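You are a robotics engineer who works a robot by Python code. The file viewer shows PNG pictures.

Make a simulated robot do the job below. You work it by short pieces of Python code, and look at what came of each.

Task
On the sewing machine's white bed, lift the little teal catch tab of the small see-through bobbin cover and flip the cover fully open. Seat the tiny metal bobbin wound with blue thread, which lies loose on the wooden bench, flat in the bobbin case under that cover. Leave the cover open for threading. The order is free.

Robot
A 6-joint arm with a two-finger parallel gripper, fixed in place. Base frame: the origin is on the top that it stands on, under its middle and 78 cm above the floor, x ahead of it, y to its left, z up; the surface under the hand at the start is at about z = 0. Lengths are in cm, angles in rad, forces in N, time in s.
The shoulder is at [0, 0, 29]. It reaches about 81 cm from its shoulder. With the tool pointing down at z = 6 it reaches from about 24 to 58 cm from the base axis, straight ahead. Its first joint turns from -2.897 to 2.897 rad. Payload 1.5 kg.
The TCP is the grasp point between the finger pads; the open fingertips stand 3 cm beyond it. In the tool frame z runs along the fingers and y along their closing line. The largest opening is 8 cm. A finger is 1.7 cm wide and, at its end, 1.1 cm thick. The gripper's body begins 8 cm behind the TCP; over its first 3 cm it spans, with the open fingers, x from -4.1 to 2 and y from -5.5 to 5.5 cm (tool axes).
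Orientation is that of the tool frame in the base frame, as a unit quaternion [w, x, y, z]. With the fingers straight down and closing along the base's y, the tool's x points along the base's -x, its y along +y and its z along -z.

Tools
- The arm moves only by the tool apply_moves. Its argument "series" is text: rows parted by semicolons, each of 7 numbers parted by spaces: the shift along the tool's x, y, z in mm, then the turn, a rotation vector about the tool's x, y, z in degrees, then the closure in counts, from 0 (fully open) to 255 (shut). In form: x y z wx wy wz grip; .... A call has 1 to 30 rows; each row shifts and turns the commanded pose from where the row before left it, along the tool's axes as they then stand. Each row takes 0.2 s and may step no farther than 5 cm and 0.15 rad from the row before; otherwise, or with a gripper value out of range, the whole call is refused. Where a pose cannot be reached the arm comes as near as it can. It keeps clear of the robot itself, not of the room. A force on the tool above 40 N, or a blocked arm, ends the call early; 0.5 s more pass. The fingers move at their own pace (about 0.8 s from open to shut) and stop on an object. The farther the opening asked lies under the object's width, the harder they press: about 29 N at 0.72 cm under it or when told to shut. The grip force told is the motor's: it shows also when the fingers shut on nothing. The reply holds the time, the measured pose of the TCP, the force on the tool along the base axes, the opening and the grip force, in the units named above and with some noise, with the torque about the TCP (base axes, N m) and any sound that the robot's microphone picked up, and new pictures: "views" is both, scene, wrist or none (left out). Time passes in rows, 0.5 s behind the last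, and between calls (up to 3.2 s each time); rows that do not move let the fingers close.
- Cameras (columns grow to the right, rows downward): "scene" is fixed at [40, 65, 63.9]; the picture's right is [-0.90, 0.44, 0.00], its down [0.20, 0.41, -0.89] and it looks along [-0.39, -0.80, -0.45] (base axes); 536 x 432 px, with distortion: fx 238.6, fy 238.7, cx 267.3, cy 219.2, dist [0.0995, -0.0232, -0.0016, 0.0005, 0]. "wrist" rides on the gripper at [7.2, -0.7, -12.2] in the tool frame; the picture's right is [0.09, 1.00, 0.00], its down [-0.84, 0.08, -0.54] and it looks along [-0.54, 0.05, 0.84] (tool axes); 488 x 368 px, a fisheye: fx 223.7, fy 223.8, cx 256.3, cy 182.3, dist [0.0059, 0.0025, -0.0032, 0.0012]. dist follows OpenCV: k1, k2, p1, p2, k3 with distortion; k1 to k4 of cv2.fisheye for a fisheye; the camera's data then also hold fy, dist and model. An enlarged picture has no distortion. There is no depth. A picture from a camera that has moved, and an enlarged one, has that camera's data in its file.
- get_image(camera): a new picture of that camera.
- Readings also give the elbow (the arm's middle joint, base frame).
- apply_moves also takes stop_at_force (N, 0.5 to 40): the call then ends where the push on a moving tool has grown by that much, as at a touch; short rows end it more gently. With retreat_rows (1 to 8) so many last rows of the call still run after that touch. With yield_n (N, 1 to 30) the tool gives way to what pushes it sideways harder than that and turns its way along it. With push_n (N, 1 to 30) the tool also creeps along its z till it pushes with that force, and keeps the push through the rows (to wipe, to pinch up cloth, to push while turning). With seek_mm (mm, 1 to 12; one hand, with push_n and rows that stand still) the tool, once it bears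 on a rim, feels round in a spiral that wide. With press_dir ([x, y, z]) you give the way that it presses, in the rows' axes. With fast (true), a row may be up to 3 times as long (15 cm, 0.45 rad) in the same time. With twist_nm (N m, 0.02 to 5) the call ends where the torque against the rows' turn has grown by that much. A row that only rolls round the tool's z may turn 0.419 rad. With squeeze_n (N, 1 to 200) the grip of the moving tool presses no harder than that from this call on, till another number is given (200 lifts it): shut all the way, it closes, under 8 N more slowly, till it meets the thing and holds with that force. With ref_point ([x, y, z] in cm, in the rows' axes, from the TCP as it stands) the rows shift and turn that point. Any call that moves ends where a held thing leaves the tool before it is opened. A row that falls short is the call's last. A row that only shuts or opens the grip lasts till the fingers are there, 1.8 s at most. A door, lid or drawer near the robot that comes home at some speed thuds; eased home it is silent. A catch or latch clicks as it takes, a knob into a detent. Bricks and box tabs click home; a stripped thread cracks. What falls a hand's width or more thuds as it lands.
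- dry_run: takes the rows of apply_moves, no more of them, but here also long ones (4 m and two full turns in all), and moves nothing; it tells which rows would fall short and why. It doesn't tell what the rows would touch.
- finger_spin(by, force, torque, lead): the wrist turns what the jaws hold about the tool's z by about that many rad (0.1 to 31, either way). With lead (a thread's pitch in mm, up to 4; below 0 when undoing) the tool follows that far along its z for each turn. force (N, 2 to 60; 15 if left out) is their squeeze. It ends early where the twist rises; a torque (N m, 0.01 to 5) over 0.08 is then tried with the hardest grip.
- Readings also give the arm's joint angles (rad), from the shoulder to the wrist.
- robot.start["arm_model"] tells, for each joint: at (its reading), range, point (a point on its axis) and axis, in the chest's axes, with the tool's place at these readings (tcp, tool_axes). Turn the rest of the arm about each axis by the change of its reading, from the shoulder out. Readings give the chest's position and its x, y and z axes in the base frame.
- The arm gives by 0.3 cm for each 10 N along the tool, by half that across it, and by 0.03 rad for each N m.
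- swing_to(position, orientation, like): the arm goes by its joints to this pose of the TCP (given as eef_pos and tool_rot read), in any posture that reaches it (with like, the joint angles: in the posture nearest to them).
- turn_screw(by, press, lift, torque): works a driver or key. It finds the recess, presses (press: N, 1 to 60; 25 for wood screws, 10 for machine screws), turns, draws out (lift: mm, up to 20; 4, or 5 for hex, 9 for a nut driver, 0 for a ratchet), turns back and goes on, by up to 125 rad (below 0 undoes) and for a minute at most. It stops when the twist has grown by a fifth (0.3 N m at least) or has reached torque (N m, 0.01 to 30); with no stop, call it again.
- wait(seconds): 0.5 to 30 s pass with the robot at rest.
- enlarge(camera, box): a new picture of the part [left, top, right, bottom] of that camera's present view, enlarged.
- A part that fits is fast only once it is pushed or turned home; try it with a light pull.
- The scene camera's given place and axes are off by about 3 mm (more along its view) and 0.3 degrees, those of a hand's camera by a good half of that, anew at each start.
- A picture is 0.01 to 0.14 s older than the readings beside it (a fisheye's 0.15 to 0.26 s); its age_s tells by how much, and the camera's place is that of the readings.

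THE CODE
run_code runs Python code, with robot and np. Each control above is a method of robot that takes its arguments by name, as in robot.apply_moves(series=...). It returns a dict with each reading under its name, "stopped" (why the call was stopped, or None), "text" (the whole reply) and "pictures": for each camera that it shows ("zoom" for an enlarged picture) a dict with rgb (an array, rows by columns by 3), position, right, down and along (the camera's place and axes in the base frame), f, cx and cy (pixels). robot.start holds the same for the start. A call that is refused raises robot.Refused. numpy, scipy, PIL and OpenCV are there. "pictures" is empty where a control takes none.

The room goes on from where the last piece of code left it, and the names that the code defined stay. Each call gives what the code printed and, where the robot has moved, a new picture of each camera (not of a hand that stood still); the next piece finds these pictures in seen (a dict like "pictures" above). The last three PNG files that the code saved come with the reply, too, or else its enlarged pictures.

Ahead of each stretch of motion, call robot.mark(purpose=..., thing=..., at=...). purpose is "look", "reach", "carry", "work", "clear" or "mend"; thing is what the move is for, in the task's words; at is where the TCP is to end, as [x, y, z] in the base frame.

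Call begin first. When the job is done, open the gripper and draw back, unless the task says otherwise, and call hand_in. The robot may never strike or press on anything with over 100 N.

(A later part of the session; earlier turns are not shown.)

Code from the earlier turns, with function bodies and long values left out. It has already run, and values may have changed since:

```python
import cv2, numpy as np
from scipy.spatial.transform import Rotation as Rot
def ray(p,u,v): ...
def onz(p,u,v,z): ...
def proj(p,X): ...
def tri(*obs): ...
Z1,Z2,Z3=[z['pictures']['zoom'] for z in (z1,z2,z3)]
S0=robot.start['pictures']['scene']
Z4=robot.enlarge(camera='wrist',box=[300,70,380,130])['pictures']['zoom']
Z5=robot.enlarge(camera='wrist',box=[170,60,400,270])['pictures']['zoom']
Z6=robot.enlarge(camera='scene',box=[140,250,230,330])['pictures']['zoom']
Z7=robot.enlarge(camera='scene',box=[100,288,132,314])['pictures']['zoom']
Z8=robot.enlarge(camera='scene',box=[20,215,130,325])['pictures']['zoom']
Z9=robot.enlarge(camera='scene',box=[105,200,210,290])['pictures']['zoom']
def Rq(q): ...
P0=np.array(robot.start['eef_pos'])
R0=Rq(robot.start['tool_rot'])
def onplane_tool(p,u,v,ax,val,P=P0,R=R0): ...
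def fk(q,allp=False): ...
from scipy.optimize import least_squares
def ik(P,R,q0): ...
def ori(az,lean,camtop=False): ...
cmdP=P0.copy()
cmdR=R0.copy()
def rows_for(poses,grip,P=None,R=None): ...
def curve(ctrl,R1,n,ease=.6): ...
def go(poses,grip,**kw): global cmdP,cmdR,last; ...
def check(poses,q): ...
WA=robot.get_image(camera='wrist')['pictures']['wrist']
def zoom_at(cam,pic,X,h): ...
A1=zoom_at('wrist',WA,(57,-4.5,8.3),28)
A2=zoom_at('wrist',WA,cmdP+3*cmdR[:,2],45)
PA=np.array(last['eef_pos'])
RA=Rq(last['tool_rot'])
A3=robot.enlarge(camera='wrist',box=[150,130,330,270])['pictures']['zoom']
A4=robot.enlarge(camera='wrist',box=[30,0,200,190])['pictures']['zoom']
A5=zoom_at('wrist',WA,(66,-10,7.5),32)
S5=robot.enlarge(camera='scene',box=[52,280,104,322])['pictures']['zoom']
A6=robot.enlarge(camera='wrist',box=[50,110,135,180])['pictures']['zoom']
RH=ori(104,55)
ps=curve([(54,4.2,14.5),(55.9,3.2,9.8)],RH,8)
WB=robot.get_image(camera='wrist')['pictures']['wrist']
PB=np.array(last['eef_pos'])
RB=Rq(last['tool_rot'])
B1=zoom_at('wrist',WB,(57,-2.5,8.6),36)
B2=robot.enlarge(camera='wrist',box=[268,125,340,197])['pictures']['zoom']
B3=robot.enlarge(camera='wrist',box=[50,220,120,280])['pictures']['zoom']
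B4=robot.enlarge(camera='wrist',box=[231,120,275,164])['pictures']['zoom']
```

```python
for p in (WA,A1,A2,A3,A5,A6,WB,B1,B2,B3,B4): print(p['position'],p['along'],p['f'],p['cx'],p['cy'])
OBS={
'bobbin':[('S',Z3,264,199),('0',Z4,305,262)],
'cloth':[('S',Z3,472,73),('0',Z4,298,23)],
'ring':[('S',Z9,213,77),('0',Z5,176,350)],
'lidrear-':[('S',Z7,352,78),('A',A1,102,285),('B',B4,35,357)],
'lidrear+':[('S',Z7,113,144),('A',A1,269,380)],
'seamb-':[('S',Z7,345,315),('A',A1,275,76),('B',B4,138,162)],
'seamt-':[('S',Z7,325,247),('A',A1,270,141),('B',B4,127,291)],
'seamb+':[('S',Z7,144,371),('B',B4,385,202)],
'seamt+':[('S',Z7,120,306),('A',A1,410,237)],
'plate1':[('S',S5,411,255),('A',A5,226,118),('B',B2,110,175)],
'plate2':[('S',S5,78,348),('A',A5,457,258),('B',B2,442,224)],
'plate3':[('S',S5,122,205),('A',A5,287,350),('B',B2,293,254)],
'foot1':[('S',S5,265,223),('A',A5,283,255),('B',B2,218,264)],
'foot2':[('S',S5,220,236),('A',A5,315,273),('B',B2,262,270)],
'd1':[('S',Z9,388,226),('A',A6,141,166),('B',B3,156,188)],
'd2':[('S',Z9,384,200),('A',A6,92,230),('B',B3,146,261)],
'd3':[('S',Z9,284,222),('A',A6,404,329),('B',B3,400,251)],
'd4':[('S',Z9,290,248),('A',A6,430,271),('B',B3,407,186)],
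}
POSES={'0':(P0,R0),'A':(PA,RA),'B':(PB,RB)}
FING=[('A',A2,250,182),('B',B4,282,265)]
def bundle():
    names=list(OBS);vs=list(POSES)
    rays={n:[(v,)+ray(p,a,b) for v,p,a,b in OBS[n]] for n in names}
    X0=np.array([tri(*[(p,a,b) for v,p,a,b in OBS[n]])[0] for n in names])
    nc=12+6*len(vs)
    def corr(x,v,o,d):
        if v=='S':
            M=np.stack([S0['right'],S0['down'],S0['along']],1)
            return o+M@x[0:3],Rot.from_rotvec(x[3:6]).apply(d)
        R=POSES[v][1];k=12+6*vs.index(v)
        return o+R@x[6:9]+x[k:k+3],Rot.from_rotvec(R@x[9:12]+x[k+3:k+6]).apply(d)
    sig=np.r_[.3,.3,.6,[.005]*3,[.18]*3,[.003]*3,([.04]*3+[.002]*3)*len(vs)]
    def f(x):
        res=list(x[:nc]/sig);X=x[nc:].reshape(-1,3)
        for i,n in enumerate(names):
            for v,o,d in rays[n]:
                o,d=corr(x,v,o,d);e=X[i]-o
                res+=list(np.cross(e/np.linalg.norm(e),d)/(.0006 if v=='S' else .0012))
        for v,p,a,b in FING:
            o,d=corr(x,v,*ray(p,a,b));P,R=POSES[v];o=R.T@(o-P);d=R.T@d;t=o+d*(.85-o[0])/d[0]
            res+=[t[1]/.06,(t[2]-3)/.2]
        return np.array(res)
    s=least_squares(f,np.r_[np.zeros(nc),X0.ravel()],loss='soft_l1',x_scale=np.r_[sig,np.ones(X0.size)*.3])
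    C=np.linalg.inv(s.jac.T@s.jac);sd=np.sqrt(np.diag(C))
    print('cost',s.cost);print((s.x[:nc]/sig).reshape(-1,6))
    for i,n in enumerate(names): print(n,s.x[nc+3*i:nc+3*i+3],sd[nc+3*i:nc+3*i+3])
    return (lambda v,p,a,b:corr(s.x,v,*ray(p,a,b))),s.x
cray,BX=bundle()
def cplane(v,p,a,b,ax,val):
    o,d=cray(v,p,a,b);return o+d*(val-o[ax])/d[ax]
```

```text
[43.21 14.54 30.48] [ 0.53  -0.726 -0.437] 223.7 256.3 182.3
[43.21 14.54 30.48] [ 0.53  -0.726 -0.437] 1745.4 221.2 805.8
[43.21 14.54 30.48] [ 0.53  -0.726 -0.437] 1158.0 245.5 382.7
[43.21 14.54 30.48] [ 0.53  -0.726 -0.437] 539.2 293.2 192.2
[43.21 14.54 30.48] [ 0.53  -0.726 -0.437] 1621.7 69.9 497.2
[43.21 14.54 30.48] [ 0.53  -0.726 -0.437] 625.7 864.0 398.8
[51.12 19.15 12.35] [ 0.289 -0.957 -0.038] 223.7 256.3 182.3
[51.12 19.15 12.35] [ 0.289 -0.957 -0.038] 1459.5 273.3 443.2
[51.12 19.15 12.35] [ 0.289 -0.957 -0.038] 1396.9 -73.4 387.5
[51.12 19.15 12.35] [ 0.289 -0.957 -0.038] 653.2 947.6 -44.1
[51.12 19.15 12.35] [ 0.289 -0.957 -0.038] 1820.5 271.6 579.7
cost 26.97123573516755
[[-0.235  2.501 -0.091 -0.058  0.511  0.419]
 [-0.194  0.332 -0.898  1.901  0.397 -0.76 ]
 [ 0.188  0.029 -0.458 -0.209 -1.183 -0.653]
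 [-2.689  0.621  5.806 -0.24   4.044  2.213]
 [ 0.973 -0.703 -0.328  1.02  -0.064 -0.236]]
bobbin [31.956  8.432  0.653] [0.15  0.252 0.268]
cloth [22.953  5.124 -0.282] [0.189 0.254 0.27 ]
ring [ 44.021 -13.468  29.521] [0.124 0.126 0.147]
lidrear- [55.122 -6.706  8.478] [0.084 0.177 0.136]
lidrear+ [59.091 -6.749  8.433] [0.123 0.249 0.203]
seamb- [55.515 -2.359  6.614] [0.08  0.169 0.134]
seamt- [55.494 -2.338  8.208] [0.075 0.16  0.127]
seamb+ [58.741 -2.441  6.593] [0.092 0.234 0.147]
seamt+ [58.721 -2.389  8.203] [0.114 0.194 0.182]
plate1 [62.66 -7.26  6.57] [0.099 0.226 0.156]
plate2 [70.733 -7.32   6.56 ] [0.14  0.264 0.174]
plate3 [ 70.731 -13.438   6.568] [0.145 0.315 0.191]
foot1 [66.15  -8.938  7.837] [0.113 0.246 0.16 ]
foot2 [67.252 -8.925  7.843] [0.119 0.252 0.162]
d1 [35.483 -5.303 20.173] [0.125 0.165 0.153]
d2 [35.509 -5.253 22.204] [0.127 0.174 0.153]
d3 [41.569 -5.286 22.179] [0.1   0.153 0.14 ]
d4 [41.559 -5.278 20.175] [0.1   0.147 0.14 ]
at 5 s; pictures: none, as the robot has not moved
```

```python
print(ray(B1,166,109),ray(B4,138,162), ray(A1,388,398), ray(A5,226,118))
print([p['age_s'] for p in (WA,A1,A5,WB,B1,B4)])
g=robot.get_image(camera='wrist');print(g['text'],g['pictures']['wrist']['position'])
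SIGV={'0':(.05,.002),'A':(.2,.006),'B':(.08,.003)}
def bundle(verbose=True):
    names=list(OBS);vs=list(POSES)
    rays={n:[(v,)+ray(p,a,b) for v,p,a,b in OBS[n]] for n in names}
    X0=np.array([tri(*[(p,a,b) for v,p,a,b in OBS[n]])[0] for n in names])
    nc=12+6*len(vs)
    def corr(x,v,o,d):
        if v=='S':
            M=np.stack([S0['right'],S0['down'],S0['along']],1)
            return o+M@x[0:3],Rot.from_rotvec(x[3:6]).apply(d)
        if not isinstance(v,str): return o+v@x[6:9],Rot.from_rotvec(v@x[9:12]).apply(d)
        R=POSES[v][1];k=12+6*vs.index(v)
        return o+R@x[6:9]+x[k:k+3],Rot.from_rotvec(R@x[9:12]+x[k+3:k+6]).apply(d)
    sig=np.r_[.3,.3,.6,[.005]*3,[.18]*3,[.003]*3,np.concatenate([[SIGV[v][0]]*3+[SIGV[v][1]]*3 for v in vs])]
    def f(x):
        res=list(x[:nc]/sig);X=x[nc:].reshape(-1,3)
        for i,n in enumerate(names):
            for v,o,d in rays[n]:
                o,d=corr(x,v,o,d);e=X[i]-o
                res+=list(np.cross(e/np.linalg.norm(e),d)/(.0006 if v=='S' else .0012))
        for v,p,a,b in FING:
            o,d=corr(x,POSES[v][1],*ray(p,a,b));P,R=POSES[v];o=R.T@(o-P);d=R.T@d;t=o+d*(.85-o[0])/d[0]
            res+=[t[1]/.06,(t[2]-3)/.2]
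        res+=[(X[names.index('cloth'),2]-.1)/.12,(X[names.index('bobbin'),2]-1.15)/.12]
        return np.array(res)
    s=least_squares(f,np.r_[np.zeros(nc),X0.ravel()],x_scale=np.r_[sig,np.ones(X0.size)*.3])
    C=np.linalg.inv(s.jac.T@s.jac);sd=np.sqrt(np.diag(C))
    print('cost',s.cost);print((s.x[:nc]/sig).reshape(-1,6))
    for i,n in enumerate(names): print(n,s.x[nc+3*i:nc+3*i+3],sd[nc+3*i:nc+3*i+3])
    return (lambda v,p,a,b:corr(s.x,v,*ray(p,a,b))),s.x
cray,BX=bundle()
```

```text
(array([51.12, 19.15, 12.35]), array([ 0.194, -0.948, -0.253])) (array([51.12, 19.15, 12.35]), array([ 0.194, -0.948, -0.254])) (array([43.21, 14.54, 30.48]), array([ 0.519, -0.575, -0.632])) (array([43.21, 14.54, 30.48]), array([ 0.52 , -0.575, -0.632]))
[0.205, 0.205, 0.205, 0.214, 0.214, 0.214]
taken [51.12 19.15 12.35]
Traceback (most recent call last):
  File "code14", line 35, in <module>
    cray,BX=bundle()
            ~~~~~~^^
  File "code14", line 30, in bundle
    s=least_squares(f,np.r_[np.zeros(nc),X0.ravel()],x_scale=np.r_[sig,np.ones(X0.size)*.3])
  File "code14", line 26, in f
    o,d=corr(x,POSES[v][1],*ray(p,a,b));P,R=POSES[v];o=R.T@(o-P);d=R.T@d;t=o+d*(.85-o[0])/d[0]
        ~~~~^^^^^^^^^^^^^^^^^^^^^^^^^^^
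  File "code14", line 12, in corr
    if v=='S':
       ^^^^^^
ValueError: The truth value of an array with more than one element is ambiguous. Use a.any() or a.all()
at 5 s; pictures: none, as the robot has not moved
```

```python
def bundle(verbose=True):
    names=list(OBS);vs=list(POSES)
    rays={n:[(v,)+ray(p,a,b) for v,p,a,b in OBS[n]] for n in names}
    X0=np.array([tri(*[(p,a,b) for v,p,a,b in OBS[n]])[0] for n in names])
    nc=12+6*len(vs)
    def corr(x,v,o,d):
        if not isinstance(v,str): return o+v@x[6:9],Rot.from_rotvec(v@x[9:12]).apply(d)
        if v=='S':
            M=np.stack([S0['right'],S0['down'],S0['along']],1)
            return o+M@x[0:3],Rot.from_rotvec(x[3:6]).apply(d)
        R=POSES[v][1];k=12+6*vs.index(v)
        return o+R@x[6:9]+x[k:k+3],Rot.from_rotvec(R@x[9:12]+x[k+3:k+6]).apply(d)
    sig=np.r_[.3,.3,.6,[.005]*3,[.18]*3,[.003]*3,np.concatenate([[SIGV[v][0]]*3+[SIGV[v][1]]*3 for v in vs])]
    def f(x):
        res=list(x[:nc]/sig);X=x[nc:].reshape(-1,3)
        for i,n in enumerate(names):
            for v,o,d in rays[n]:
                o,d=corr(x,v,o,d);e=X[i]-o
                res+=list(np.cross(e/np.linalg.norm(e),d)/(.0006 if v=='S' else .0012))
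        for v,p,a,b in FING:
            o,d=corr(x,POSES[v][1],*ray(p,a,b));P,R=POSES[v];o=R.T@(o-P);d=R.T@d;t=o+d*(.85-o[0])/d[0]
            res+=[t[1]/.06,(t[2]-3)/.2]
        res+=[(X[names.index('cloth'),2]-.1)/.12,(X[names.index('bobbin'),2]-1.15)/.12]
        return np.array(res)
    s=least_squares(f,np.r_[np.zeros(nc),X0.ravel()],x_scale=np.r_[sig,np.ones(X0.size)*.3])
    C=np.linalg.inv(s.jac.T@s.jac);sd=np.sqrt(np.diag(C))
    print('cost',s.cost);print((s.x[:nc]/sig).reshape(-1,6))
    for i,n in enumerate(names): print(n,s.x[nc+3*i:nc+3*i+3],sd[nc+3*i:nc+3*i+3])
    return (lambda v,p,a,b:corr(s.x,v,*ray(p,a,b))),s.x
cray,BX=bundle()
```

```text
cost 15.183297578457719
[[ 0.181  0.873  0.1    0.624  0.099  0.705]
 [-0.671 -0.138 -0.411  0.108  0.089 -0.312]
 [ 0.154  0.253  0.014  0.565 -0.405 -0.161]
 [-1.412  0.24   2.001 -0.386  1.82   1.23 ]
 [ 0.321 -0.605 -0.024  0.115 -0.054 -0.554]]
bobbin [31.952  8.582  1.056] [0.127 0.156 0.089]
cloth [22.995  5.292  0.089] [0.145 0.157 0.09 ]
ring [ 43.913 -13.428  29.681] [0.114 0.086 0.12 ]
lidrear- [55.123 -6.827  8.572] [0.098 0.203 0.133]
lidrear+ [59.06  -6.797  8.591] [0.139 0.265 0.202]
seamb- [55.507 -2.465  6.712] [0.097 0.193 0.131]
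seamt- [55.484 -2.455  8.3  ] [0.095 0.187 0.124]
seamb+ [58.735 -2.546  6.704] [0.112 0.24  0.139]
seamt+ [58.684 -2.451  8.35 ] [0.129 0.222 0.183]
plate1 [62.646 -7.31   6.716] [0.122 0.234 0.149]
plate2 [70.698 -7.326  6.744] [0.158 0.25  0.159]
plate3 [ 70.694 -13.411   6.765] [0.164 0.293 0.175]
foot1 [66.127 -8.967  7.998] [0.135 0.246 0.151]
foot2 [67.226 -8.949  8.009] [0.139 0.248 0.152]
d1 [35.378 -5.583 20.212] [0.113 0.165 0.13 ]
d2 [35.387 -5.543 22.251] [0.113 0.169 0.128]
d3 [41.491 -5.543 22.247] [0.099 0.166 0.122]
d4 [41.487 -5.534 20.232] [0.099 0.163 0.123]
at 5 s; pictures: none, as the robot has not moved
```

```python
print('tab A, x=56.3',[cplane('A',A1,u,v,0,56.3) for u,v in [(307,185),(351,149),(353,132),(309,171)]])
print('tab S, x=56.3',[cplane('S',Z7,u,v,0,56.3) for u,v in [(268,247),(266,291),(268,304)]])
print('tab S, x=57.9',[cplane('S',Z7,u,v,0,57.9) for u,v in [(168,273),(163,318),(167,332)]])
print('floor',cplane('A',A1,270,290,0,58.7),cplane('S',Z7,163,215,0,58.7), 'inner rear top',cplane('A',A1,263,356,0,58.7),cplane('S',Z7,141,160,0,58.7))
print('bed front face (wrist0)',[cplane('0',Z4,u,v,2,z) for u,v in [(100,290),(78,385)] for z in (1.3,)])
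print('bed highlight',cplane('A',A1,200,35,2,6.5),cplane('B',B4,30,104,2,6.5),cplane('S',Z7,470,287,2,6.5))
print('arm front',cplane('0',Z5,250,275,2,27),cplane('0',Z5,222,415,2,27),cplane('0',Z5,222,415,2,22))
def ctri(*obs):
    A=np.zeros((3,3));b=np.zeros(3);rs=[cray(*o) for o in obs]
    for o,d in rs:
        M=np.eye(3)-np.outer(d,d);A+=M;b+=M@o
    X=np.linalg.solve(A,b)
    return X,[round(float(np.linalg.norm(np.cross(X-o,d))),2) for o,d in rs]
print('letter l',ctri(('A',A3,149,301),('S',Z8,431,110)))
print('sew',ctri(('A',A3,403,236),('S',Z8,208,257),('B',WB,310,238)))
```

```text
tab A, x=56.3 [array([56.3  , -2.422,  8.742]), array([56.3  , -1.318,  8.807]), array([56.3  , -1.284,  8.455]), array([56.3  , -2.387,  8.451])]
tab S, x=56.3 [array([56.3  , -2.561,  8.644]), array([56.3  , -1.476,  8.573]), array([56.3  , -1.309,  8.411])]
tab S, x=57.9 [array([57.9  , -2.68 ,  8.611]), array([57.9  , -1.493,  8.627]), array([57.9  , -1.416,  8.358])]
floor [58.7   -6.465  6.758] [58.7   -6.693  6.733] inner rear top [58.7   -6.559  8.356] [58.7   -6.65   8.167]
bed front face (wrist0) [array([33.985, -0.582,  1.3  ]), array([38.414, -0.512,  1.3  ])]
bed highlight [54.152 -2.802  6.5  ] [53.998 -1.504  6.5  ] [53.497 -2.437  6.5  ]
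arm front [38.502 -8.473 27.   ] [54.249 -7.847 27.   ] [60.438 -6.183 22.   ]
letter l (array([51.49 , -6.804, 25.563]), [0.07, 0.07])
sew (array([66.787, -6.28 , 18.236]), [0.08, 0.06, 0.05])
at 5 s; pictures: none, as the robot has not moved
```

```python
CT=np.array([-.85,0,3.05])
def poseC(c,R): return (np.array(c,float)-R@CT,R)
HY,HZ,XC=-6.75,8.45,57.1
def arc(a,r): return (XC,HY+r*np.cos(np.radians(a)),HZ+r*np.sin(np.radians(a)))
c0=cmdP+cmdR@CT;print(c0)
way=[(56.15,2.2,9.9),(56.4,1.4,9.1),(56.65,.6,8.35),(56.85,-.1,7.85),(56.98,-.7,7.55),(57.05,-1.15,7.45),(57.1,-1.5,7.42),(57.1,-1.75,7.45),(57.1,-1.92,7.58),(57.1,-1.97,7.8),(57.1,-1.97,8.05),(57.1,-1.97,8.3),(57.1,-1.98,8.6)]
way+=[arc(a,r) for a,r in [(7,4.75),(13,4.7),(20,4.65),(27,4.6),(34,4.55),(40,4.5)]]
ps=[poseC(c,RH) for c in way]
print(ik(*ps[7],np.array(last['joint angles'])))
r=go(ps[:9],255,stop_at_force=4)
if not r['stopped']:
    robot.mark(purpose='work',thing='teal catch tab of the bobbin cover',at=[float(v) for v in poseC(arc(110,4),RH)[0]])
    r=go(ps[9:],255,stop_at_force=8)
WC=robot.get_image(camera='wrist')['pictures']['wrist']
C1=zoom_at('wrist',WC,(57.1,-3.5,9.5),40)
C2=robot.enlarge(camera='scene',box=[85,270,145,320])['pictures']['zoom']
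```

```text
[56.028  2.687 10.468]
(array([-0.351,  1.324,  0.   ,  0.793, -1.467,  1.606,  1.606]), np.float64(6.306126857793502e-14))
clock: 8.3
eef_pos: [56.31, 0.83, 8.5]
tool_rot: [0.363, 0.546, 0.699, -0.285]
contact_force: [0.0, 0.4, -0.5]
ft_torque: [0.04, -0.02, -0.01]
grip_width: 0.01
gripper_force: 22.2
joint angles: [-0.347, 1.318, 0.0, 0.81, -1.466, 1.595, 1.613]
elbow: [27.97, 9.95, 33.63]
joints allow a turn about the tool's z of: [1.396, -4.538]
chest position: [0.05, 0.05, 28.97]
chest axes: [[1.0, 0.0, 0.0], [0.0, 1.0, 0.0], [0.0, 0.0, 1.0]]
tip [56.899 -1.555  6.778] err [-0.068 -0.147 -0.133] [-0.     0.002 -0.001]
clock: 10.9
eef_pos: [56.41, -0.66, 12.23]
tool_rot: [0.363, 0.546, 0.699, -0.285]
contact_force: [0.4, -0.1, -0.1]
ft_torque: [0.02, 0.02, 0.04]
grip_width: 0.01
gripper_force: 22.1
joint angles: [-0.321, 1.208, 0.0, 0.899, -1.468, 1.587, 1.587]
elbow: [27.32, 9.23, 37.03]
joints allow a turn about the tool's z of: [1.396, -4.538]
chest position: [0.05, 0.05, 28.97]
chest axes: [[1.0, 0.0, 0.0], [0.0, 1.0, 0.0], [0.0, 0.0, 1.0]]
tip [56.999 -3.045 10.508] err [ 0.032 -0.254 -0.166] [-0.     0.002 -0.001]
at 11 s; pictures: scene, wrist, 037_zoom.png, 038_zoom.png
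```

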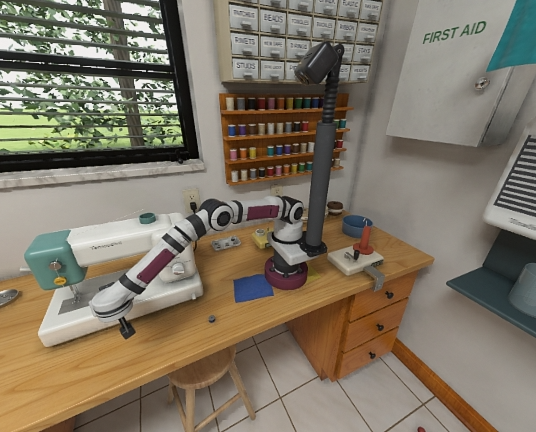

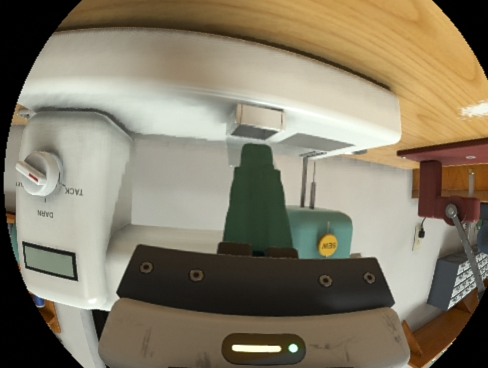

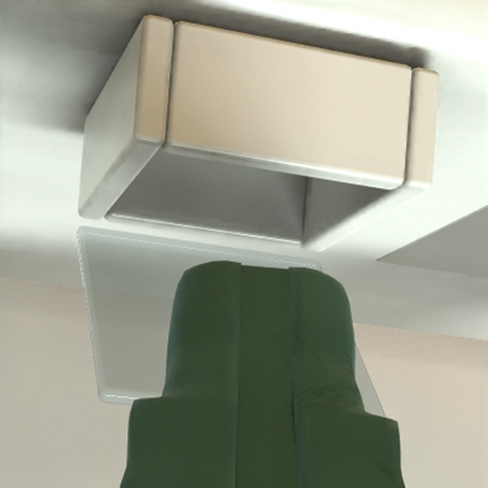

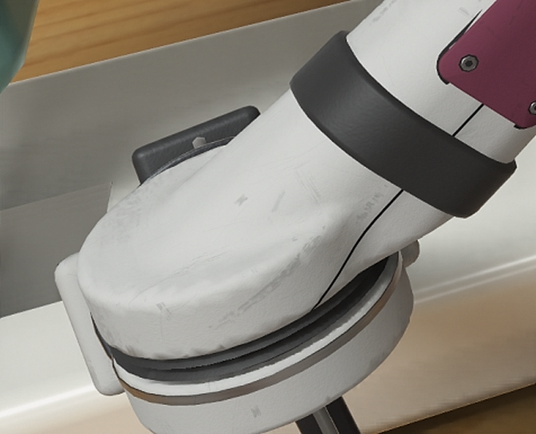

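```python
PC=np.array(last['eef_pos']);RC=Rq(last['tool_rot']);POSES['C']=(PC,RC);SIGV['C']=(.06,.002)
OBS['seamb-'].append(('C',C1,175,22));OBS['seamt-'].append(('C',C1,164,146));OBS['seamb+'].append(('C',C1,412,67));OBS['seamt+'].append(('C',C1,404,186));OBS['plate1'].append(('C',C1,0,0));OBS['plate1'].pop()
FING.append(('C',C1,265,266))
cray,BX=bundle()
a=cplane('C',C1,77,229,0,55.1);b=cplane('C',C1,99,401,0,55.1);print(a,b,np.degrees(np.arctan2(b[2]-a[2],b[1]-a[1])),np.linalg.norm(b-a))
print('wall rear top',cplane('C',C1,79,215,0,55.1),'C',PC+RC@CT)
```

```text
cost 23.441556142146016
[[ 0.247  0.821  0.055  0.417 -0.214  0.528]
 [-0.23  -0.406 -0.702  0.239 -0.293 -0.149]
 [ 0.293  0.158  0.082  0.402 -0.627 -0.238]
 [-1.156  0.299  2.494 -0.599  1.609  1.386]
 [ 0.898 -1.104  1.446 -1.072 -0.281 -0.213]
 [-0.664  0.464 -1.431  0.834  0.106 -0.333]]
bobbin [31.981  8.5    1.071] [0.116 0.148 0.088]
cloth [23.016  5.215  0.095] [0.136 0.15  0.089]
ring [ 43.884 -13.508  29.761] [0.098 0.082 0.11 ]
lidrear- [55.11  -6.768  8.784] [0.076 0.186 0.098]
lidrear+ [59.047 -6.752  8.797] [0.123 0.25  0.178]
seamb- [55.495 -2.422  6.929] [0.073 0.177 0.096]
seamt- [55.479 -2.414  8.498] [0.071 0.171 0.088]
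seamb+ [58.718 -2.509  6.891] [0.094 0.216 0.106]
seamt+ [58.71  -2.464  8.482] [0.085 0.18  0.092]
plate1 [62.624 -7.256  6.942] [0.102 0.214 0.112]
plate2 [70.668 -7.276  6.979] [0.141 0.229 0.121]
plate3 [ 70.648 -13.327   7.032] [0.146 0.267 0.134]
foot1 [66.098 -8.905  8.234] [0.116 0.225 0.113]
foot2 [67.196 -8.888  8.246] [0.121 0.227 0.114]
d1 [35.384 -5.482 20.379] [0.099 0.155 0.109]
d2 [35.391 -5.433 22.415] [0.1   0.158 0.108]
d3 [41.478 -5.437 22.42 ] [0.082 0.154 0.099]
d4 [41.477 -5.436 20.408] [0.081 0.152 0.099]
[55.1   -6.608  8.704] [55.1   -3.311 11.625] 41.54865605557865 4.405322624563863
wall rear top [55.1   -6.522  8.506] C [57.128 -3.558 11.176]
at 11 s; pictures: none, as the robot has not moved
```

```python
HY,HZ=-6.65,8.6
off=PC-cmdP;print(off)
cmdP=PC.copy()
way=[arc(a,r) for a,r in [(46,4.0),(53,4.0),(60,4.0),(67,4.0),(74,4.0),(80,4.0),(85,4.0),(89,4.0),(92,4.0),(94,4.0)]]
r=go([poseC(c,RH) for c in way],255,stop_at_force=2.5)
WD=robot.get_image(camera='wrist')['pictures']['wrist']
D1=zoom_at('wrist',WD,(56.6,-5.5,10.2),55)
```

```text
[ 0.032 -0.254 -0.166]
clock: 13.2
eef_pos: [56.18, -3.77, 13.63]
tool_rot: [0.363, 0.546, 0.699, -0.285]
contact_force: [-0.6, 0.7, -0.2]
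ft_torque: [-0.03, -0.01, 0.0]
grip_width: 0.01
gripper_force: 22.7
joint angles: [-0.265, 1.131, 0.0, 1.004, -1.47, 1.515, 1.614]
elbow: [27.45, 7.37, 39.09]
joints allow a turn about the tool's z of: [1.396, -4.538]
chest position: [0.05, 0.05, 28.97]
chest axes: [[1.0, 0.0, 0.0], [0.0, 1.0, 0.0], [0.0, 0.0, 1.0]]
tip [56.769 -6.155 11.908] err [-0.198  0.262 -0.013] [-0.     0.002 -0.001]
at 13 s; pictures: scene, wrist, 042_zoom.png
```

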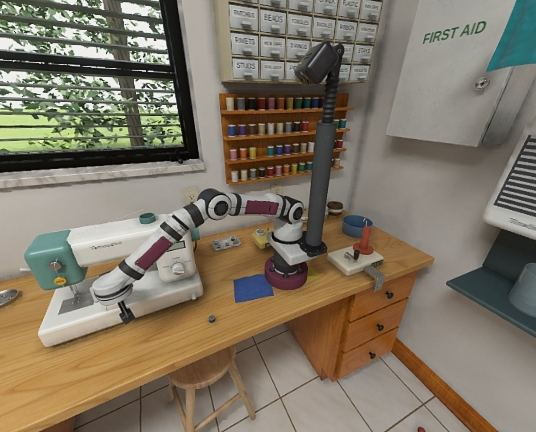

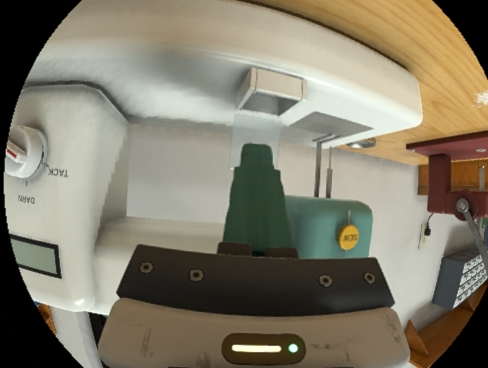

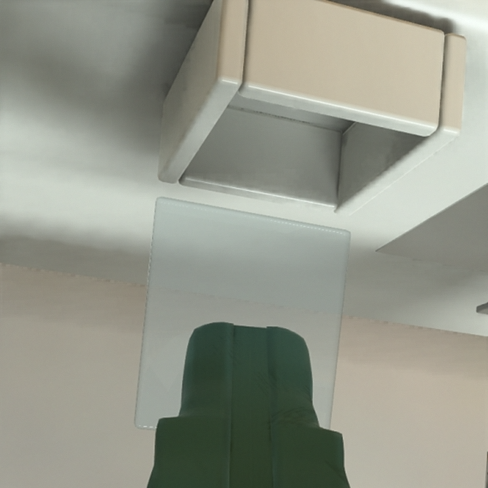

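```python
PD=np.array(last['eef_pos']);RD=Rq(last['tool_rot']);POSES['D']=(PD,RD);SIGV['D']=(.06,.002)
OBS['seamt-'].append(('D',D1,241,91));OBS['seamb+'].append(('D',D1,445,33));OBS['seamt+'].append(('D',D1,438,134))
FING.append(('D',D1,251,327))
cray,BX=bundle()
for xx in (55.0,55.1,55.2):
    a=cplane('D',D1,157,197,0,xx);b=cplane('D',D1,135,427,0,xx);print(a,b,np.degrees(np.arctan2(b[2]-a[2],b[1]-a[1])),np.linalg.norm(b-a))
print(cplane('D',D1,351,231,0,59.1),'wall rear top',cplane('D',D1,158,180,0,55.1),'C',PD+RD@CT)
print('floor corner',cplane('D',D1,343,130,0,58.7),cplane('D',D1,343,130,1,-6.4))
D2=robot.enlarge(camera='wrist',box=[270,150,400,280])['pictures']['zoom']
```

```text
cost 29.173645345636196
[[ 0.299  0.867  0.095  0.352 -0.173  0.437]
 [-0.053 -0.472 -0.652  0.339 -0.26  -0.071]
 [ 0.212  0.187  0.083  0.463 -0.469 -0.169]
 [-1.293  0.202  2.638 -0.649  1.6    1.335]
 [ 0.539 -1.323  1.817 -1.325 -0.169 -0.394]
 [-1.278  0.406 -0.801  0.532  0.24  -0.58 ]
 [ 1.03   0.212 -0.922  0.365 -0.276  0.288]]
bobbin [31.923  8.475  1.068] [0.112 0.145 0.087]
cloth [22.957  5.193  0.093] [0.133 0.148 0.089]
ring [ 43.821 -13.526  29.764] [0.092 0.081 0.103]
lidrear- [55.042 -6.784  8.798] [0.069 0.178 0.09 ]
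lidrear+ [58.981 -6.776  8.803] [0.12  0.242 0.174]
seamb- [55.431 -2.442  6.936] [0.067 0.169 0.089]
seamt- [55.413 -2.454  8.51 ] [0.064 0.164 0.08 ]
seamb+ [58.607 -2.396  6.939] [0.083 0.181 0.093]
seamt+ [58.654 -2.483  8.493] [0.08  0.171 0.083]
plate1 [62.554 -7.278  6.954] [0.097 0.204 0.104]
plate2 [70.597 -7.304  6.989] [0.135 0.217 0.113]
plate3 [ 70.57  -13.351   7.045] [0.14  0.253 0.124]
foot1 [66.026 -8.927  8.246] [0.111 0.214 0.104]
foot2 [67.124 -8.911  8.258] [0.116 0.215 0.105]
d1 [35.325 -5.47  20.399] [0.093 0.153 0.101]
d2 [35.333 -5.42  22.434] [0.095 0.156 0.101]
d3 [41.416 -5.43  22.437] [0.076 0.152 0.09 ]
d4 [41.415 -5.431 20.425] [0.075 0.149 0.09 ]
[55.    -6.553  8.854] [55.    -6.852 13.208] 93.92231416438167 4.364306293572328
[55.1   -7.134  8.648] [55.1   -7.443 13.154] 93.92231416438169 4.517311983517789
[55.2   -7.716  8.441] [55.2   -8.035 13.101] 93.92231416438169 4.670317673463249
[59.1   -6.819  8.732] wall rear top [55.1   -7.183  8.292] C [56.898 -6.668 12.576]
floor corner [58.7   -6.674  6.757] [58.593 -6.4    6.888]
at 13 s; pictures: 044_zoom.png
```

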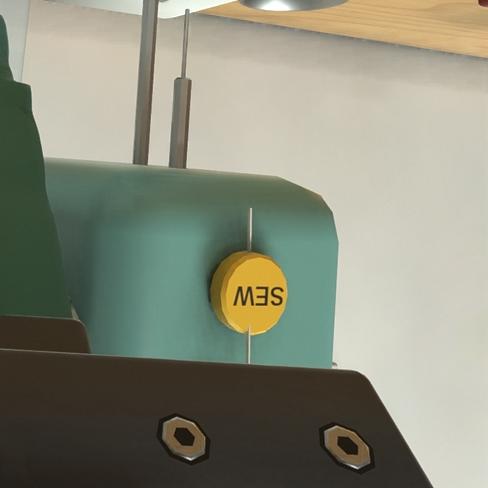

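```python
cmdP=PD.copy();XC=56.95
way=[arc(a,3.97) for a in np.arange(92,131,1.6)]
r=go([poseC(c,RH) for c in way],255,stop_at_force=1.5)
WE=robot.get_image(camera='wrist')['pictures']['wrist']
E1=zoom_at('wrist',WE,(56.6,-6.5,10.2),55)
PE=np.array(last['eef_pos']);RE=Rq(last['tool_rot']);print('C',PE+RE@CT)
```

```text
clock: 14.4
eef_pos: [56.39, -3.86, 13.81]
tool_rot: [0.363, 0.546, 0.699, -0.285]
contact_force: [-0.5, 0.8, 0.0]
ft_torque: [0.03, 0.01, 0.02]
grip_width: 0.01
gripper_force: 22.7
joint angles: [-0.262, 1.133, 0.0, 0.997, -1.47, 1.515, 1.607]
elbow: [27.55, 7.54, 38.98]
joints allow a turn about the tool's z of: [1.396, -4.538]
chest position: [0.05, 0.05, 28.97]
chest axes: [[1.0, 0.0, 0.0], [0.0, 1.0, 0.0], [0.0, 0.0, 1.0]]
stopped in row 3: the force on the tool changed by as much as was asked; the commanded pose now lies on the row's line, as far along as the tool got
tip [56.979 -6.245 12.088] err [0.162 2.466 1.134] [-0.     0.002 -0.001]
C [57.108 -6.758 12.756]
at 14 s; pictures: scene, wrist, 047_zoom.png
```

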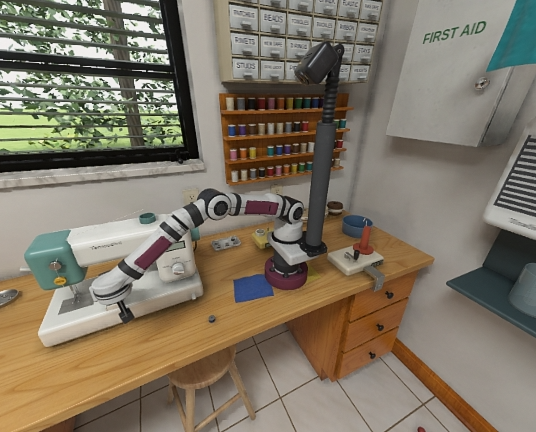

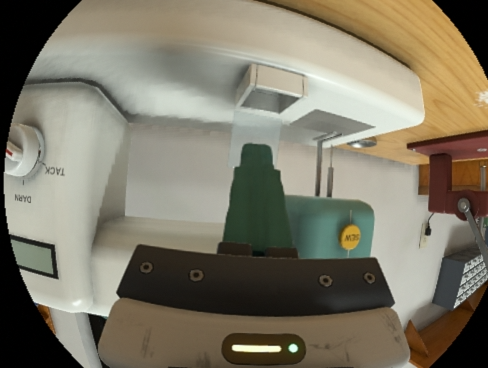

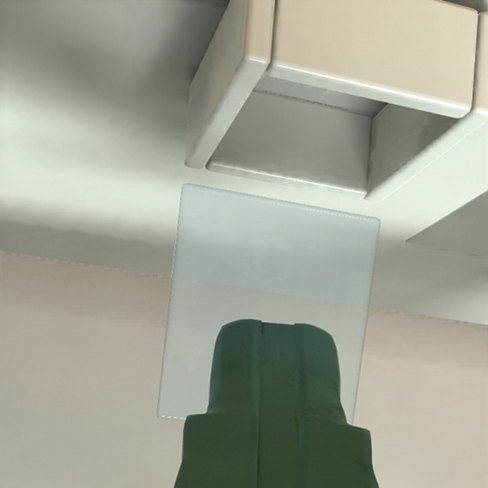

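```python
w=robot.wait(seconds=1.0);print(w['text'])
WE=robot.get_image(camera='wrist')['pictures']['wrist']
E2=robot.enlarge(camera='wrist',box=[220,100,292,172])['pictures']['zoom']
for nm,v,p,pts in [('D',RD,D1,[(157,197),(135,427),(351,231),(331,425)]),('E',RE,E1,[(183,183),(157,417),(381,219),(354,423)])]:
    rs=[cray(v,p,*u) for u in pts]
    n1=np.cross(rs[0][1],rs[1][1]);n2=np.cross(rs[2][1],rs[3][1])
    d=np.cross(n1,n2);d/=np.linalg.norm(d)*np.sign(d[2])
    d1=np.cross(n1,[1,0,0]);d1*=np.sign(d1[2]);d2=np.cross(n2,[1,0,0]);d2*=np.sign(d2[2])
    print(nm,d,[np.degrees(np.arctan2(e[2],e[1])) for e in (d,d1,d2)])
```

```text
clock: 15.4
eef_pos: [56.39, -3.86, 13.81]
tool_rot: [0.363, 0.546, 0.699, -0.285]
contact_force: [-0.5, 0.7, 0.1]
mean force: [-0.1, 0.55, 0.12]
ft_torque: [0.02, -0.01, 0.05]
grip_width: 0.01
gripper_force: 22.0
joint angles: [-0.262, 1.133, 0.0, 0.997, -1.47, 1.515, 1.607]
elbow: [27.55, 7.54, 38.98]
chest position: [0.05, 0.05, 28.97]
chest axes: [[1.0, 0.0, 0.0], [0.0, 1.0, 0.0], [0.0, 0.0, 1.0]]
D [ 0.002 -0.076  0.997] [np.float64(94.36501908394456), np.float64(93.70547196732063), np.float64(94.09021734252005)]
E [-0.005 -0.143  0.99 ] [np.float64(98.19418697303581), np.float64(99.89636126588132), np.float64(98.88593191306718)]
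at 15 s; pictures: scene, wrist, 051_zoom.png
```

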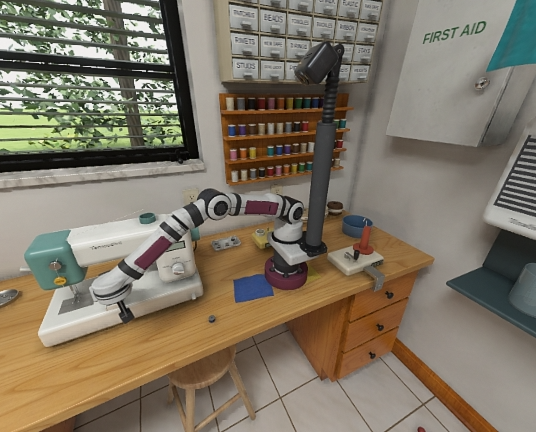

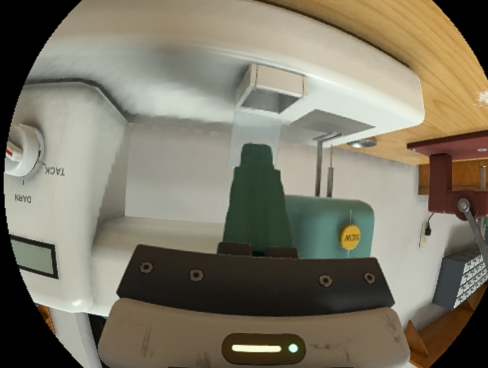

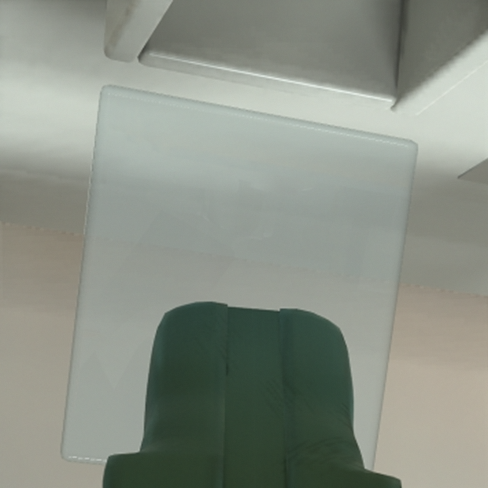

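```python
cmdP,cmdR=PE.copy(),RH.copy();XC=57.08
way=[arc(a,4.15-(a-92)*.008) for a in np.arange(93,131,1.5)]
r=go([poseC(c,RH) for c in way],255,stop_at_force=3)
WF=robot.get_image(camera='wrist')['pictures']['wrist']
F1=zoom_at('wrist',WF,(56.8,-7,10.4),50)
PF=np.array(last['eef_pos']);RF=Rq(last['tool_rot']);print('C',PF+RF@CT)
```

```text
clock: 16.6
eef_pos: [56.39, -3.88, 13.81]
tool_rot: [0.363, 0.546, 0.699, -0.285]
contact_force: [0.3, 0.5, -0.4]
ft_torque: [0.0, -0.02, 0.04]
grip_width: 0.01
gripper_force: 22.4
joint angles: [-0.262, 1.133, 0.0, 0.998, -1.47, 1.513, 1.609]
elbow: [27.55, 7.54, 38.98]
joints allow a turn about the tool's z of: [1.396, -4.538]
chest position: [0.05, 0.05, 28.97]
chest axes: [[1.0, 0.0, 0.0], [0.0, 1.0, 0.0], [0.0, 0.0, 1.0]]
stopped in row 4: the force on the tool changed by as much as was asked; the commanded pose now lies on the row's line, as far along as the tool got
tip [56.979 -6.265 12.088] err [0.032 2.368 1.235] [-0.     0.002 -0.001]
C [57.108 -6.778 12.756]
at 17 s; pictures: scene, wrist, 055_zoom.png
```

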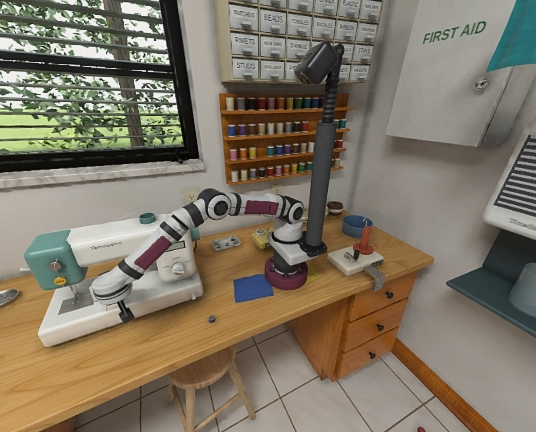

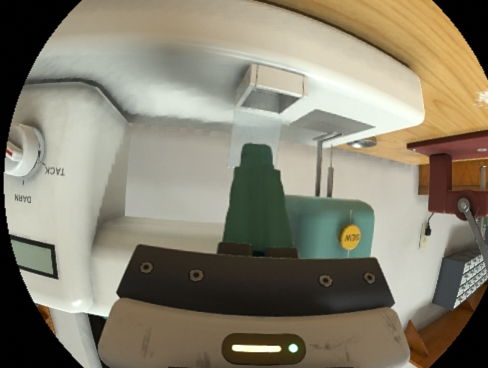

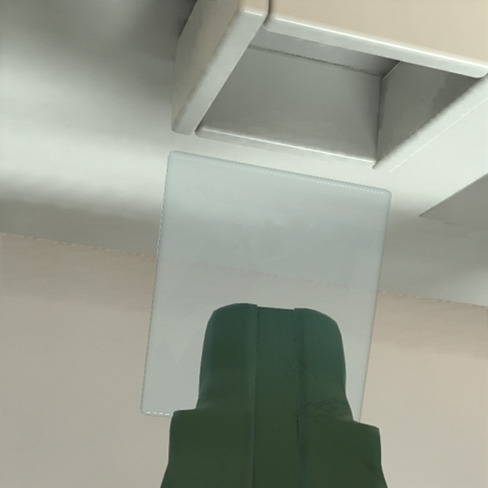

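```python
cmdP,cmdR=PF.copy(),RH.copy()
RG=ori(115,20)
GT=np.array([.25,0,2.6])   # tool point that is to meet the top flange's centre
BOB=np.array([31.92,8.47,1.1])
Pg=BOB-RG@GT;tipg=Pg+3*RG[:,2];print(Pg,tipg)
pre=tipg+np.array([0,0,3.0])
ps=curve([(56.5,6,14),(34,9.5,14),pre],RG,16)
check(ps,np.array(last['joint angles']))
robot.mark(purpose='reach',thing='metal bobbin with blue thread',at=[float(v) for v in Pg])
r=go(ps,[255]*3+[135]*13)
```

```text
[31.643  9.063  3.629] [32.077  8.133  0.81 ]
[56.873 -5.123 12.265] [-0.279  1.126  0.     0.988 -1.447  1.526  1.591] 0.0
[56.514 -3.626 12.487] [-0.3    1.108  0.     0.996 -1.417  1.531  1.577] 0.0
[55.767 -1.906 12.721] [-0.325  1.076  0.     1.029 -1.378  1.527  1.576] 0.0
[54.533 -0.094 12.924] [-0.353  1.027  0.     1.093 -1.332  1.509  1.592] 0.0
[52.777  1.692 13.051] [-0.384  0.963  0.     1.187 -1.279  1.475  1.625] 0.0
[50.534  3.356 13.05 ] [-0.415  0.89   0.     1.304 -1.222  1.425  1.671] 0.0
[47.912  4.823 12.876] [-0.447  0.813  0.     1.432 -1.163  1.362  1.725] 0.0
[45.07   6.046 12.487] [-0.477  0.738  0.     1.565 -1.103  1.288  1.783] 0.0
[42.2    7.001 11.861] [-0.505  0.67   0.     1.693 -1.046  1.206  1.842] 0.0
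[39.495  7.687 10.993] [-0.528  0.614  0.     1.811 -0.995  1.117  1.899] 0.0
[37.123  8.126  9.905] [-0.544  0.574  0.     1.915 -0.95   1.023  1.952] 0.0
[35.202  8.351  8.645] [-0.551  0.55   0.     2.001 -0.916  0.928  2.001] 0.0
[33.784  8.411  7.294] [-0.55   0.544  0.     2.068 -0.893  0.836  2.045] 0.0
[32.85   8.358  5.954] [-0.541  0.55   0.     2.115 -0.881  0.752  2.083] 0.0
[32.321  8.248  4.749] [-0.527  0.566  0.     2.145 -0.879  0.682  2.113] 0.0
[32.077  8.133  3.81 ] [-0.514  0.582  0.     2.161 -0.881  0.631  2.136] 0.0
clock: 20.1
eef_pos: [31.56, 8.88, 6.45]
tool_rot: [0.15, 0.528, 0.831, -0.093]
contact_force: [0.2, -0.4, 0.0]
ft_torque: [-0.01, 0.01, 0.01]
grip_width: 3.81
gripper_force: 0.0
joint angles: [-0.513, 0.585, 0.0, 2.171, -0.902, 0.621, 2.161]
elbow: [16.63, 9.32, 52.29]
joints allow a turn about the tool's z of: [0.873, -5.061]
chest position: [0.05, 0.05, 28.97]
chest axes: [[1.0, 0.0, 0.0], [0.0, 1.0, 0.0], [0.0, 0.0, 1.0]]
tip [32.013  7.942  3.637] err [-0.083 -0.183 -0.179] [-0.004 -0.006  0.003]
at 20 s; pictures: scene, wrist
```

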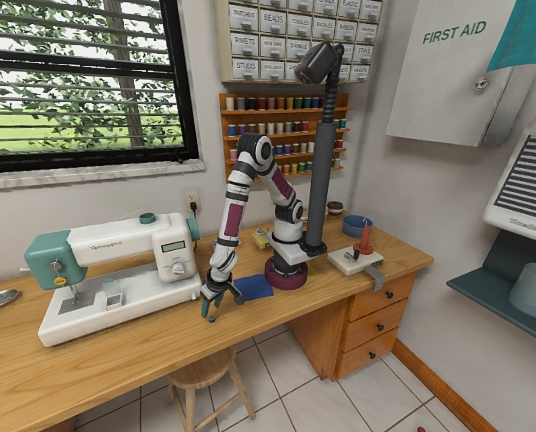

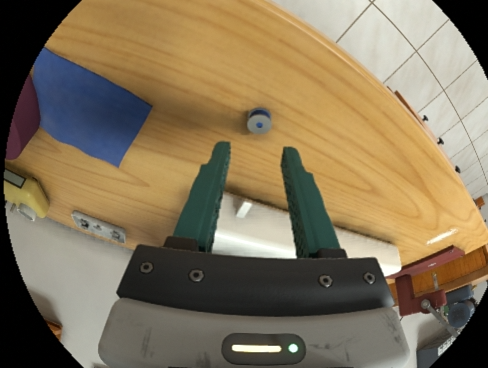

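```python
w=robot.wait(seconds=.5);print(w['text'])
PG=np.array(w['eef_pos']);RGm=Rq(w['tool_rot'])
WG=robot.get_image(camera='wrist')['pictures']['wrist']
H1=robot.enlarge(camera='wrist',box=[210,90,306,186])['pictures']['zoom']
H2=robot.enlarge(camera='scene',box=[190,293,234,329])['pictures']['zoom']
H3=robot.enlarge(camera='scene',box=[90,274,140,314])['pictures']['zoom']
```

```text
clock: 20.6
eef_pos: [31.56, 8.87, 6.47]
tool_rot: [0.15, 0.528, 0.83, -0.093]
contact_force: [-0.4, 0.6, 0.3]
mean force: [-0.12, -0.22, -0.3]
ft_torque: [-0.02, 0.02, 0.02]
grip_width: 3.81
gripper_force: 0.0
joint angles: [-0.513, 0.583, 0.0, 2.171, -0.901, 0.623, 2.159]
elbow: [16.37, 9.2, 52.33]
chest position: [0.05, 0.05, 28.97]
chest axes: [[1.0, 0.0, 0.0], [0.0, 1.0, 0.0], [0.0, 0.0, 1.0]]
at 21 s; pictures: scene, wrist, 061_zoom.png, 062_zoom.png, 063_zoom.png
```

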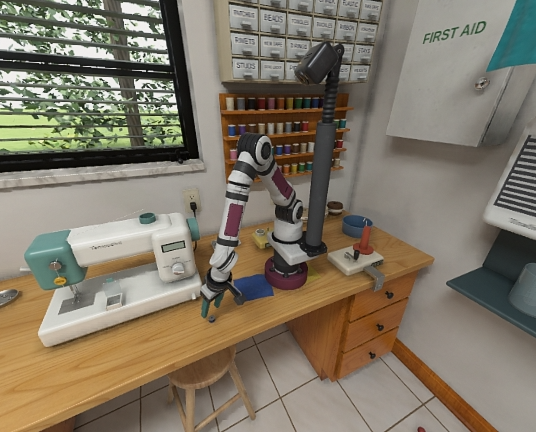

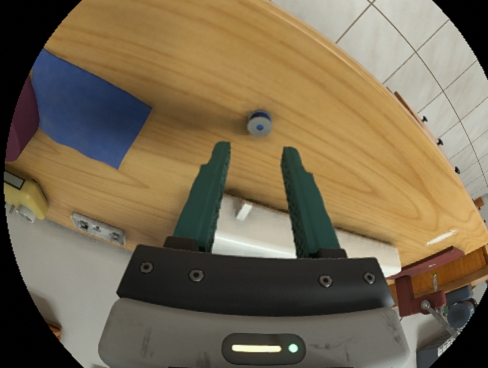

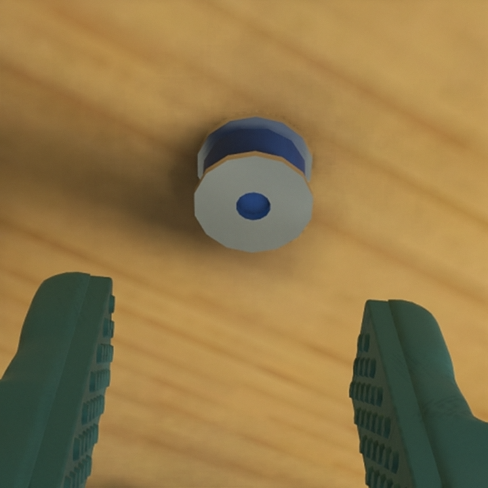

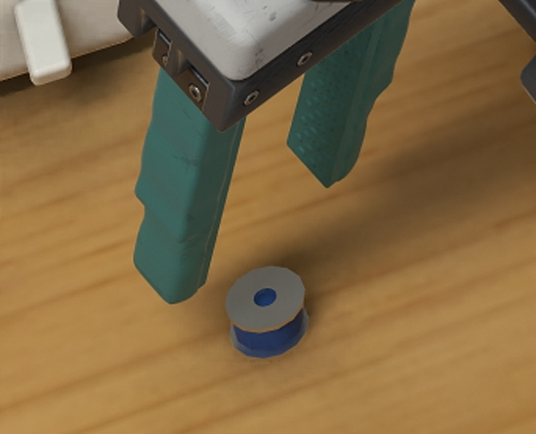

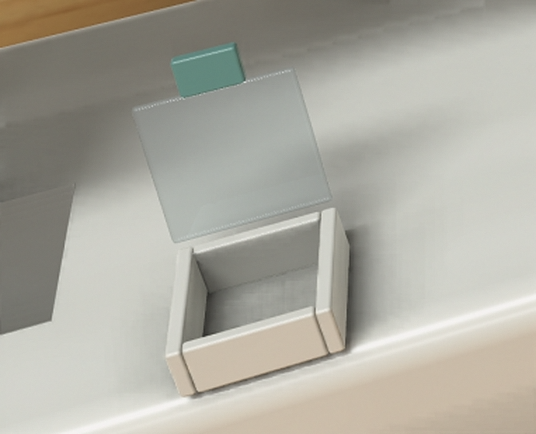

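```python
H4=robot.enlarge(camera='wrist',box=[127,82,177,132])['pictures']['zoom']
POSES['G']=(PG,RGm);SIGV['G']=(.05,.002);SIGV['A']=(.35,.012);SIGV['B']=(.2,.008)
OBS['bobbin']=[('S',H2,265,297),('0',Z4,305,262),('G',H1,253.5,206)]
cray,BX=bundle()
for z in (1.0,1.1,1.2):
    print(z,cplane('G',H1,253.5,206,2,z),np.linalg.norm(cplane('G',H1,194,206,2,z)-cplane('G',H1,313,206,2,z)),'near top edge',cplane('G',H1,254,155,2,z),'scene',cplane('S',H2,265,297,2,z),cplane('S',H2,262,330,2,z))
print('near bottom edge',cplane('G',H1,255,116,2,0),cplane('S',H2,265,360,2,0))
def ctool(v,p,a,b,ax,val,P,R):
    o,d=cray(v,p,a,b);o=R.T@(o-P);d=R.T@d;return o+d*(val-o[ax])/d[ax]
print('finger corner',ctool('G',H1,112,278,1,-1.95,PG,RGm),ctool('G',H1,112,278,0,.85,PG,RGm),ctool('G',H1,367,300,0,.85,PG,RGm),ctool('S',H2,326,187,1,-1.95,PG,RGm),ctool('S',H2,287,144,1,-1.95,PG,RGm))
```

```text
cost 19.840277142579893
[[ 0.058  0.684 -0.02   0.447 -0.041  0.252]
 [-0.006 -0.524 -0.765  0.022 -0.161  0.369]
 [ 0.161  0.06   0.148  0.221 -0.288 -0.041]
 [-0.74   0.082  1.671 -0.312  0.906  0.775]
 [ 0.316 -0.761  1.088 -0.446 -0.026 -0.21 ]
 [-1.298  0.156 -0.156  0.147  0.163 -0.622]
 [ 1.024 -0.008 -0.385  0.101 -0.351  0.266]
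 [ 0.079 -0.057  0.072 -0.062 -0.062  0.019]]
bobbin [31.891  8.477  1.086] [0.072 0.097 0.083]
cloth [22.932  5.205  0.113] [0.097 0.112 0.09 ]
ring [ 43.802 -13.554  29.778] [0.094 0.079 0.1  ]
lidrear- [55.023 -6.73   8.863] [0.069 0.196 0.102]
lidrear+ [58.942 -6.7    8.887] [0.12  0.255 0.18 ]
seamb- [55.413 -2.386  7.011] [0.067 0.181 0.1  ]
seamt- [55.394 -2.4    8.577] [0.063 0.176 0.089]
seamb+ [58.574 -2.326  7.024] [0.085 0.185 0.102]
seamt+ [58.624 -2.428  8.564] [0.085 0.183 0.092]
plate1 [62.508 -7.198  7.04 ] [0.101 0.223 0.118]
plate2 [70.522 -7.216  7.084] [0.143 0.241 0.129]
plate3 [ 70.497 -13.248   7.134] [0.151 0.289 0.148]
foot1 [65.969 -8.844  8.329] [0.117 0.238 0.119]
foot2 [67.063 -8.827  8.342] [0.122 0.24  0.121]
d1 [35.309 -5.493 20.428] [0.084 0.2   0.123]
d2 [35.316 -5.445 22.464] [0.087 0.205 0.12 ]
d3 [41.406 -5.446 22.47 ] [0.071 0.192 0.106]
d4 [41.406 -5.444 20.458] [0.069 0.187 0.107]
1.0 [31.924  8.417  1.   ] 2.0222692852185773 near top edge [31.403  9.309  1.   ] scene [31.886  8.407  1.   ] [32.223  9.406  1.   ]
1.1 [31.885  8.488  1.1  ] 2.0081893410325566 near top edge [31.367  9.373  1.1  ] scene [31.899  8.497  1.1  ] [32.235  9.495  1.1  ]
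1.2 [31.845  8.558  1.2  ] 1.994109396846538 near top edge [31.331  9.438  1.2  ] scene [31.912  8.588  1.2  ] [32.248  9.584  1.2  ]
near bottom edge [31.381  9.341  0.   ] [32.269  9.486  0.   ]
finger corner [ 1.242 -1.95   2.033] [ 0.85  -2.032  2.957] [0.85  1.903 2.958] [ 0.865 -1.95   2.817] [-0.713 -1.95   2.801]
at 21 s; pictures: 065_zoom.png
```

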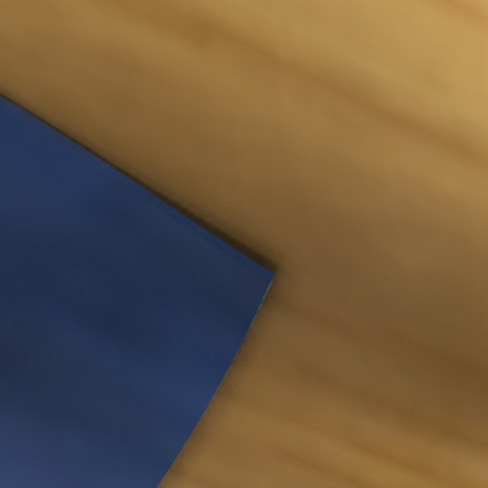

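```python
cmdP,cmdR=PG.copy(),RGm.copy()
BOB=np.array([31.89,8.49,1.1]);GT=np.array([.22,0,2.48])
Pg=BOB-RG@GT;tipg=Pg+3*RG[:,2]
r=go(curve([tipg],RG,6,ease=1),135)
P=np.array(r['eef_pos']);R=Rq(r['tool_rot']);gt=R.T@(BOB-P);print('flange centre in tool',gt)
if abs(gt[2]-2.48)<.13 and abs(gt[0]-.2)<.25 and abs(gt[1])<.25:
    r=go([(cmdP,cmdR)]*2,255,squeeze_n=7)
    PH=np.array(r['eef_pos']);RHm=Rq(r['tool_rot'])
I1=robot.enlarge(camera='wrist',box=[216,105,296,185])['pictures']['zoom']
I2=robot.enlarge(camera='scene',box=[190,297,234,333])['pictures']['zoom']
```

```text
clock: 22.1
eef_pos: [31.61, 9.17, 3.43]
tool_rot: [0.144, 0.529, 0.831, -0.095]
contact_force: [-0.3, 0.1, -1.0]
ft_torque: [-0.03, -0.01, -0.01]
grip_width: 3.81
gripper_force: 0.0
joint angles: [-0.515, 0.684, 0.0, 2.145, -0.96, 0.56, 2.269]
elbow: [18.33, 10.47, 50.19]
joints allow a turn about the tool's z of: [0.698, -5.236]
chest position: [0.05, 0.05, 28.97]
chest axes: [[1.0, 0.0, 0.0], [0.0, 1.0, 0.0], [0.0, 0.0, 1.0]]
tip [32.026  8.239  0.609] err [-0.009  0.099 -0.076] [-0.     0.006 -0.   ]
flange centre in tool [ 0.101 -0.021  2.441]
clock: 24.1
eef_pos: [31.58, 9.12, 3.42]
tool_rot: [0.144, 0.529, 0.831, -0.095]
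contact_force: [-0.1, -0.8, -1.1]
mean force: [0.19, -0.13, -0.15]
ft_torque: [0.02, -0.02, 0.01]
grip_width: 1.92
gripper_force: 6.1
joint angles: [-0.515, 0.684, 0.0, 2.149, -0.963, 0.559, 2.272]
elbow: [18.33, 10.47, 50.19]
joints allow a turn about the tool's z of: [0.698, -5.236]
chest position: [0.05, 0.05, 28.97]
chest axes: [[1.0, 0.0, 0.0], [0.0, 1.0, 0.0], [0.0, 0.0, 1.0]]
tip [31.996  8.189  0.599] err [-0.039  0.049 -0.086] [-0.     0.006 -0.   ]
at 24 s; pictures: scene, wrist, 068_zoom.png, 069_zoom.png
```

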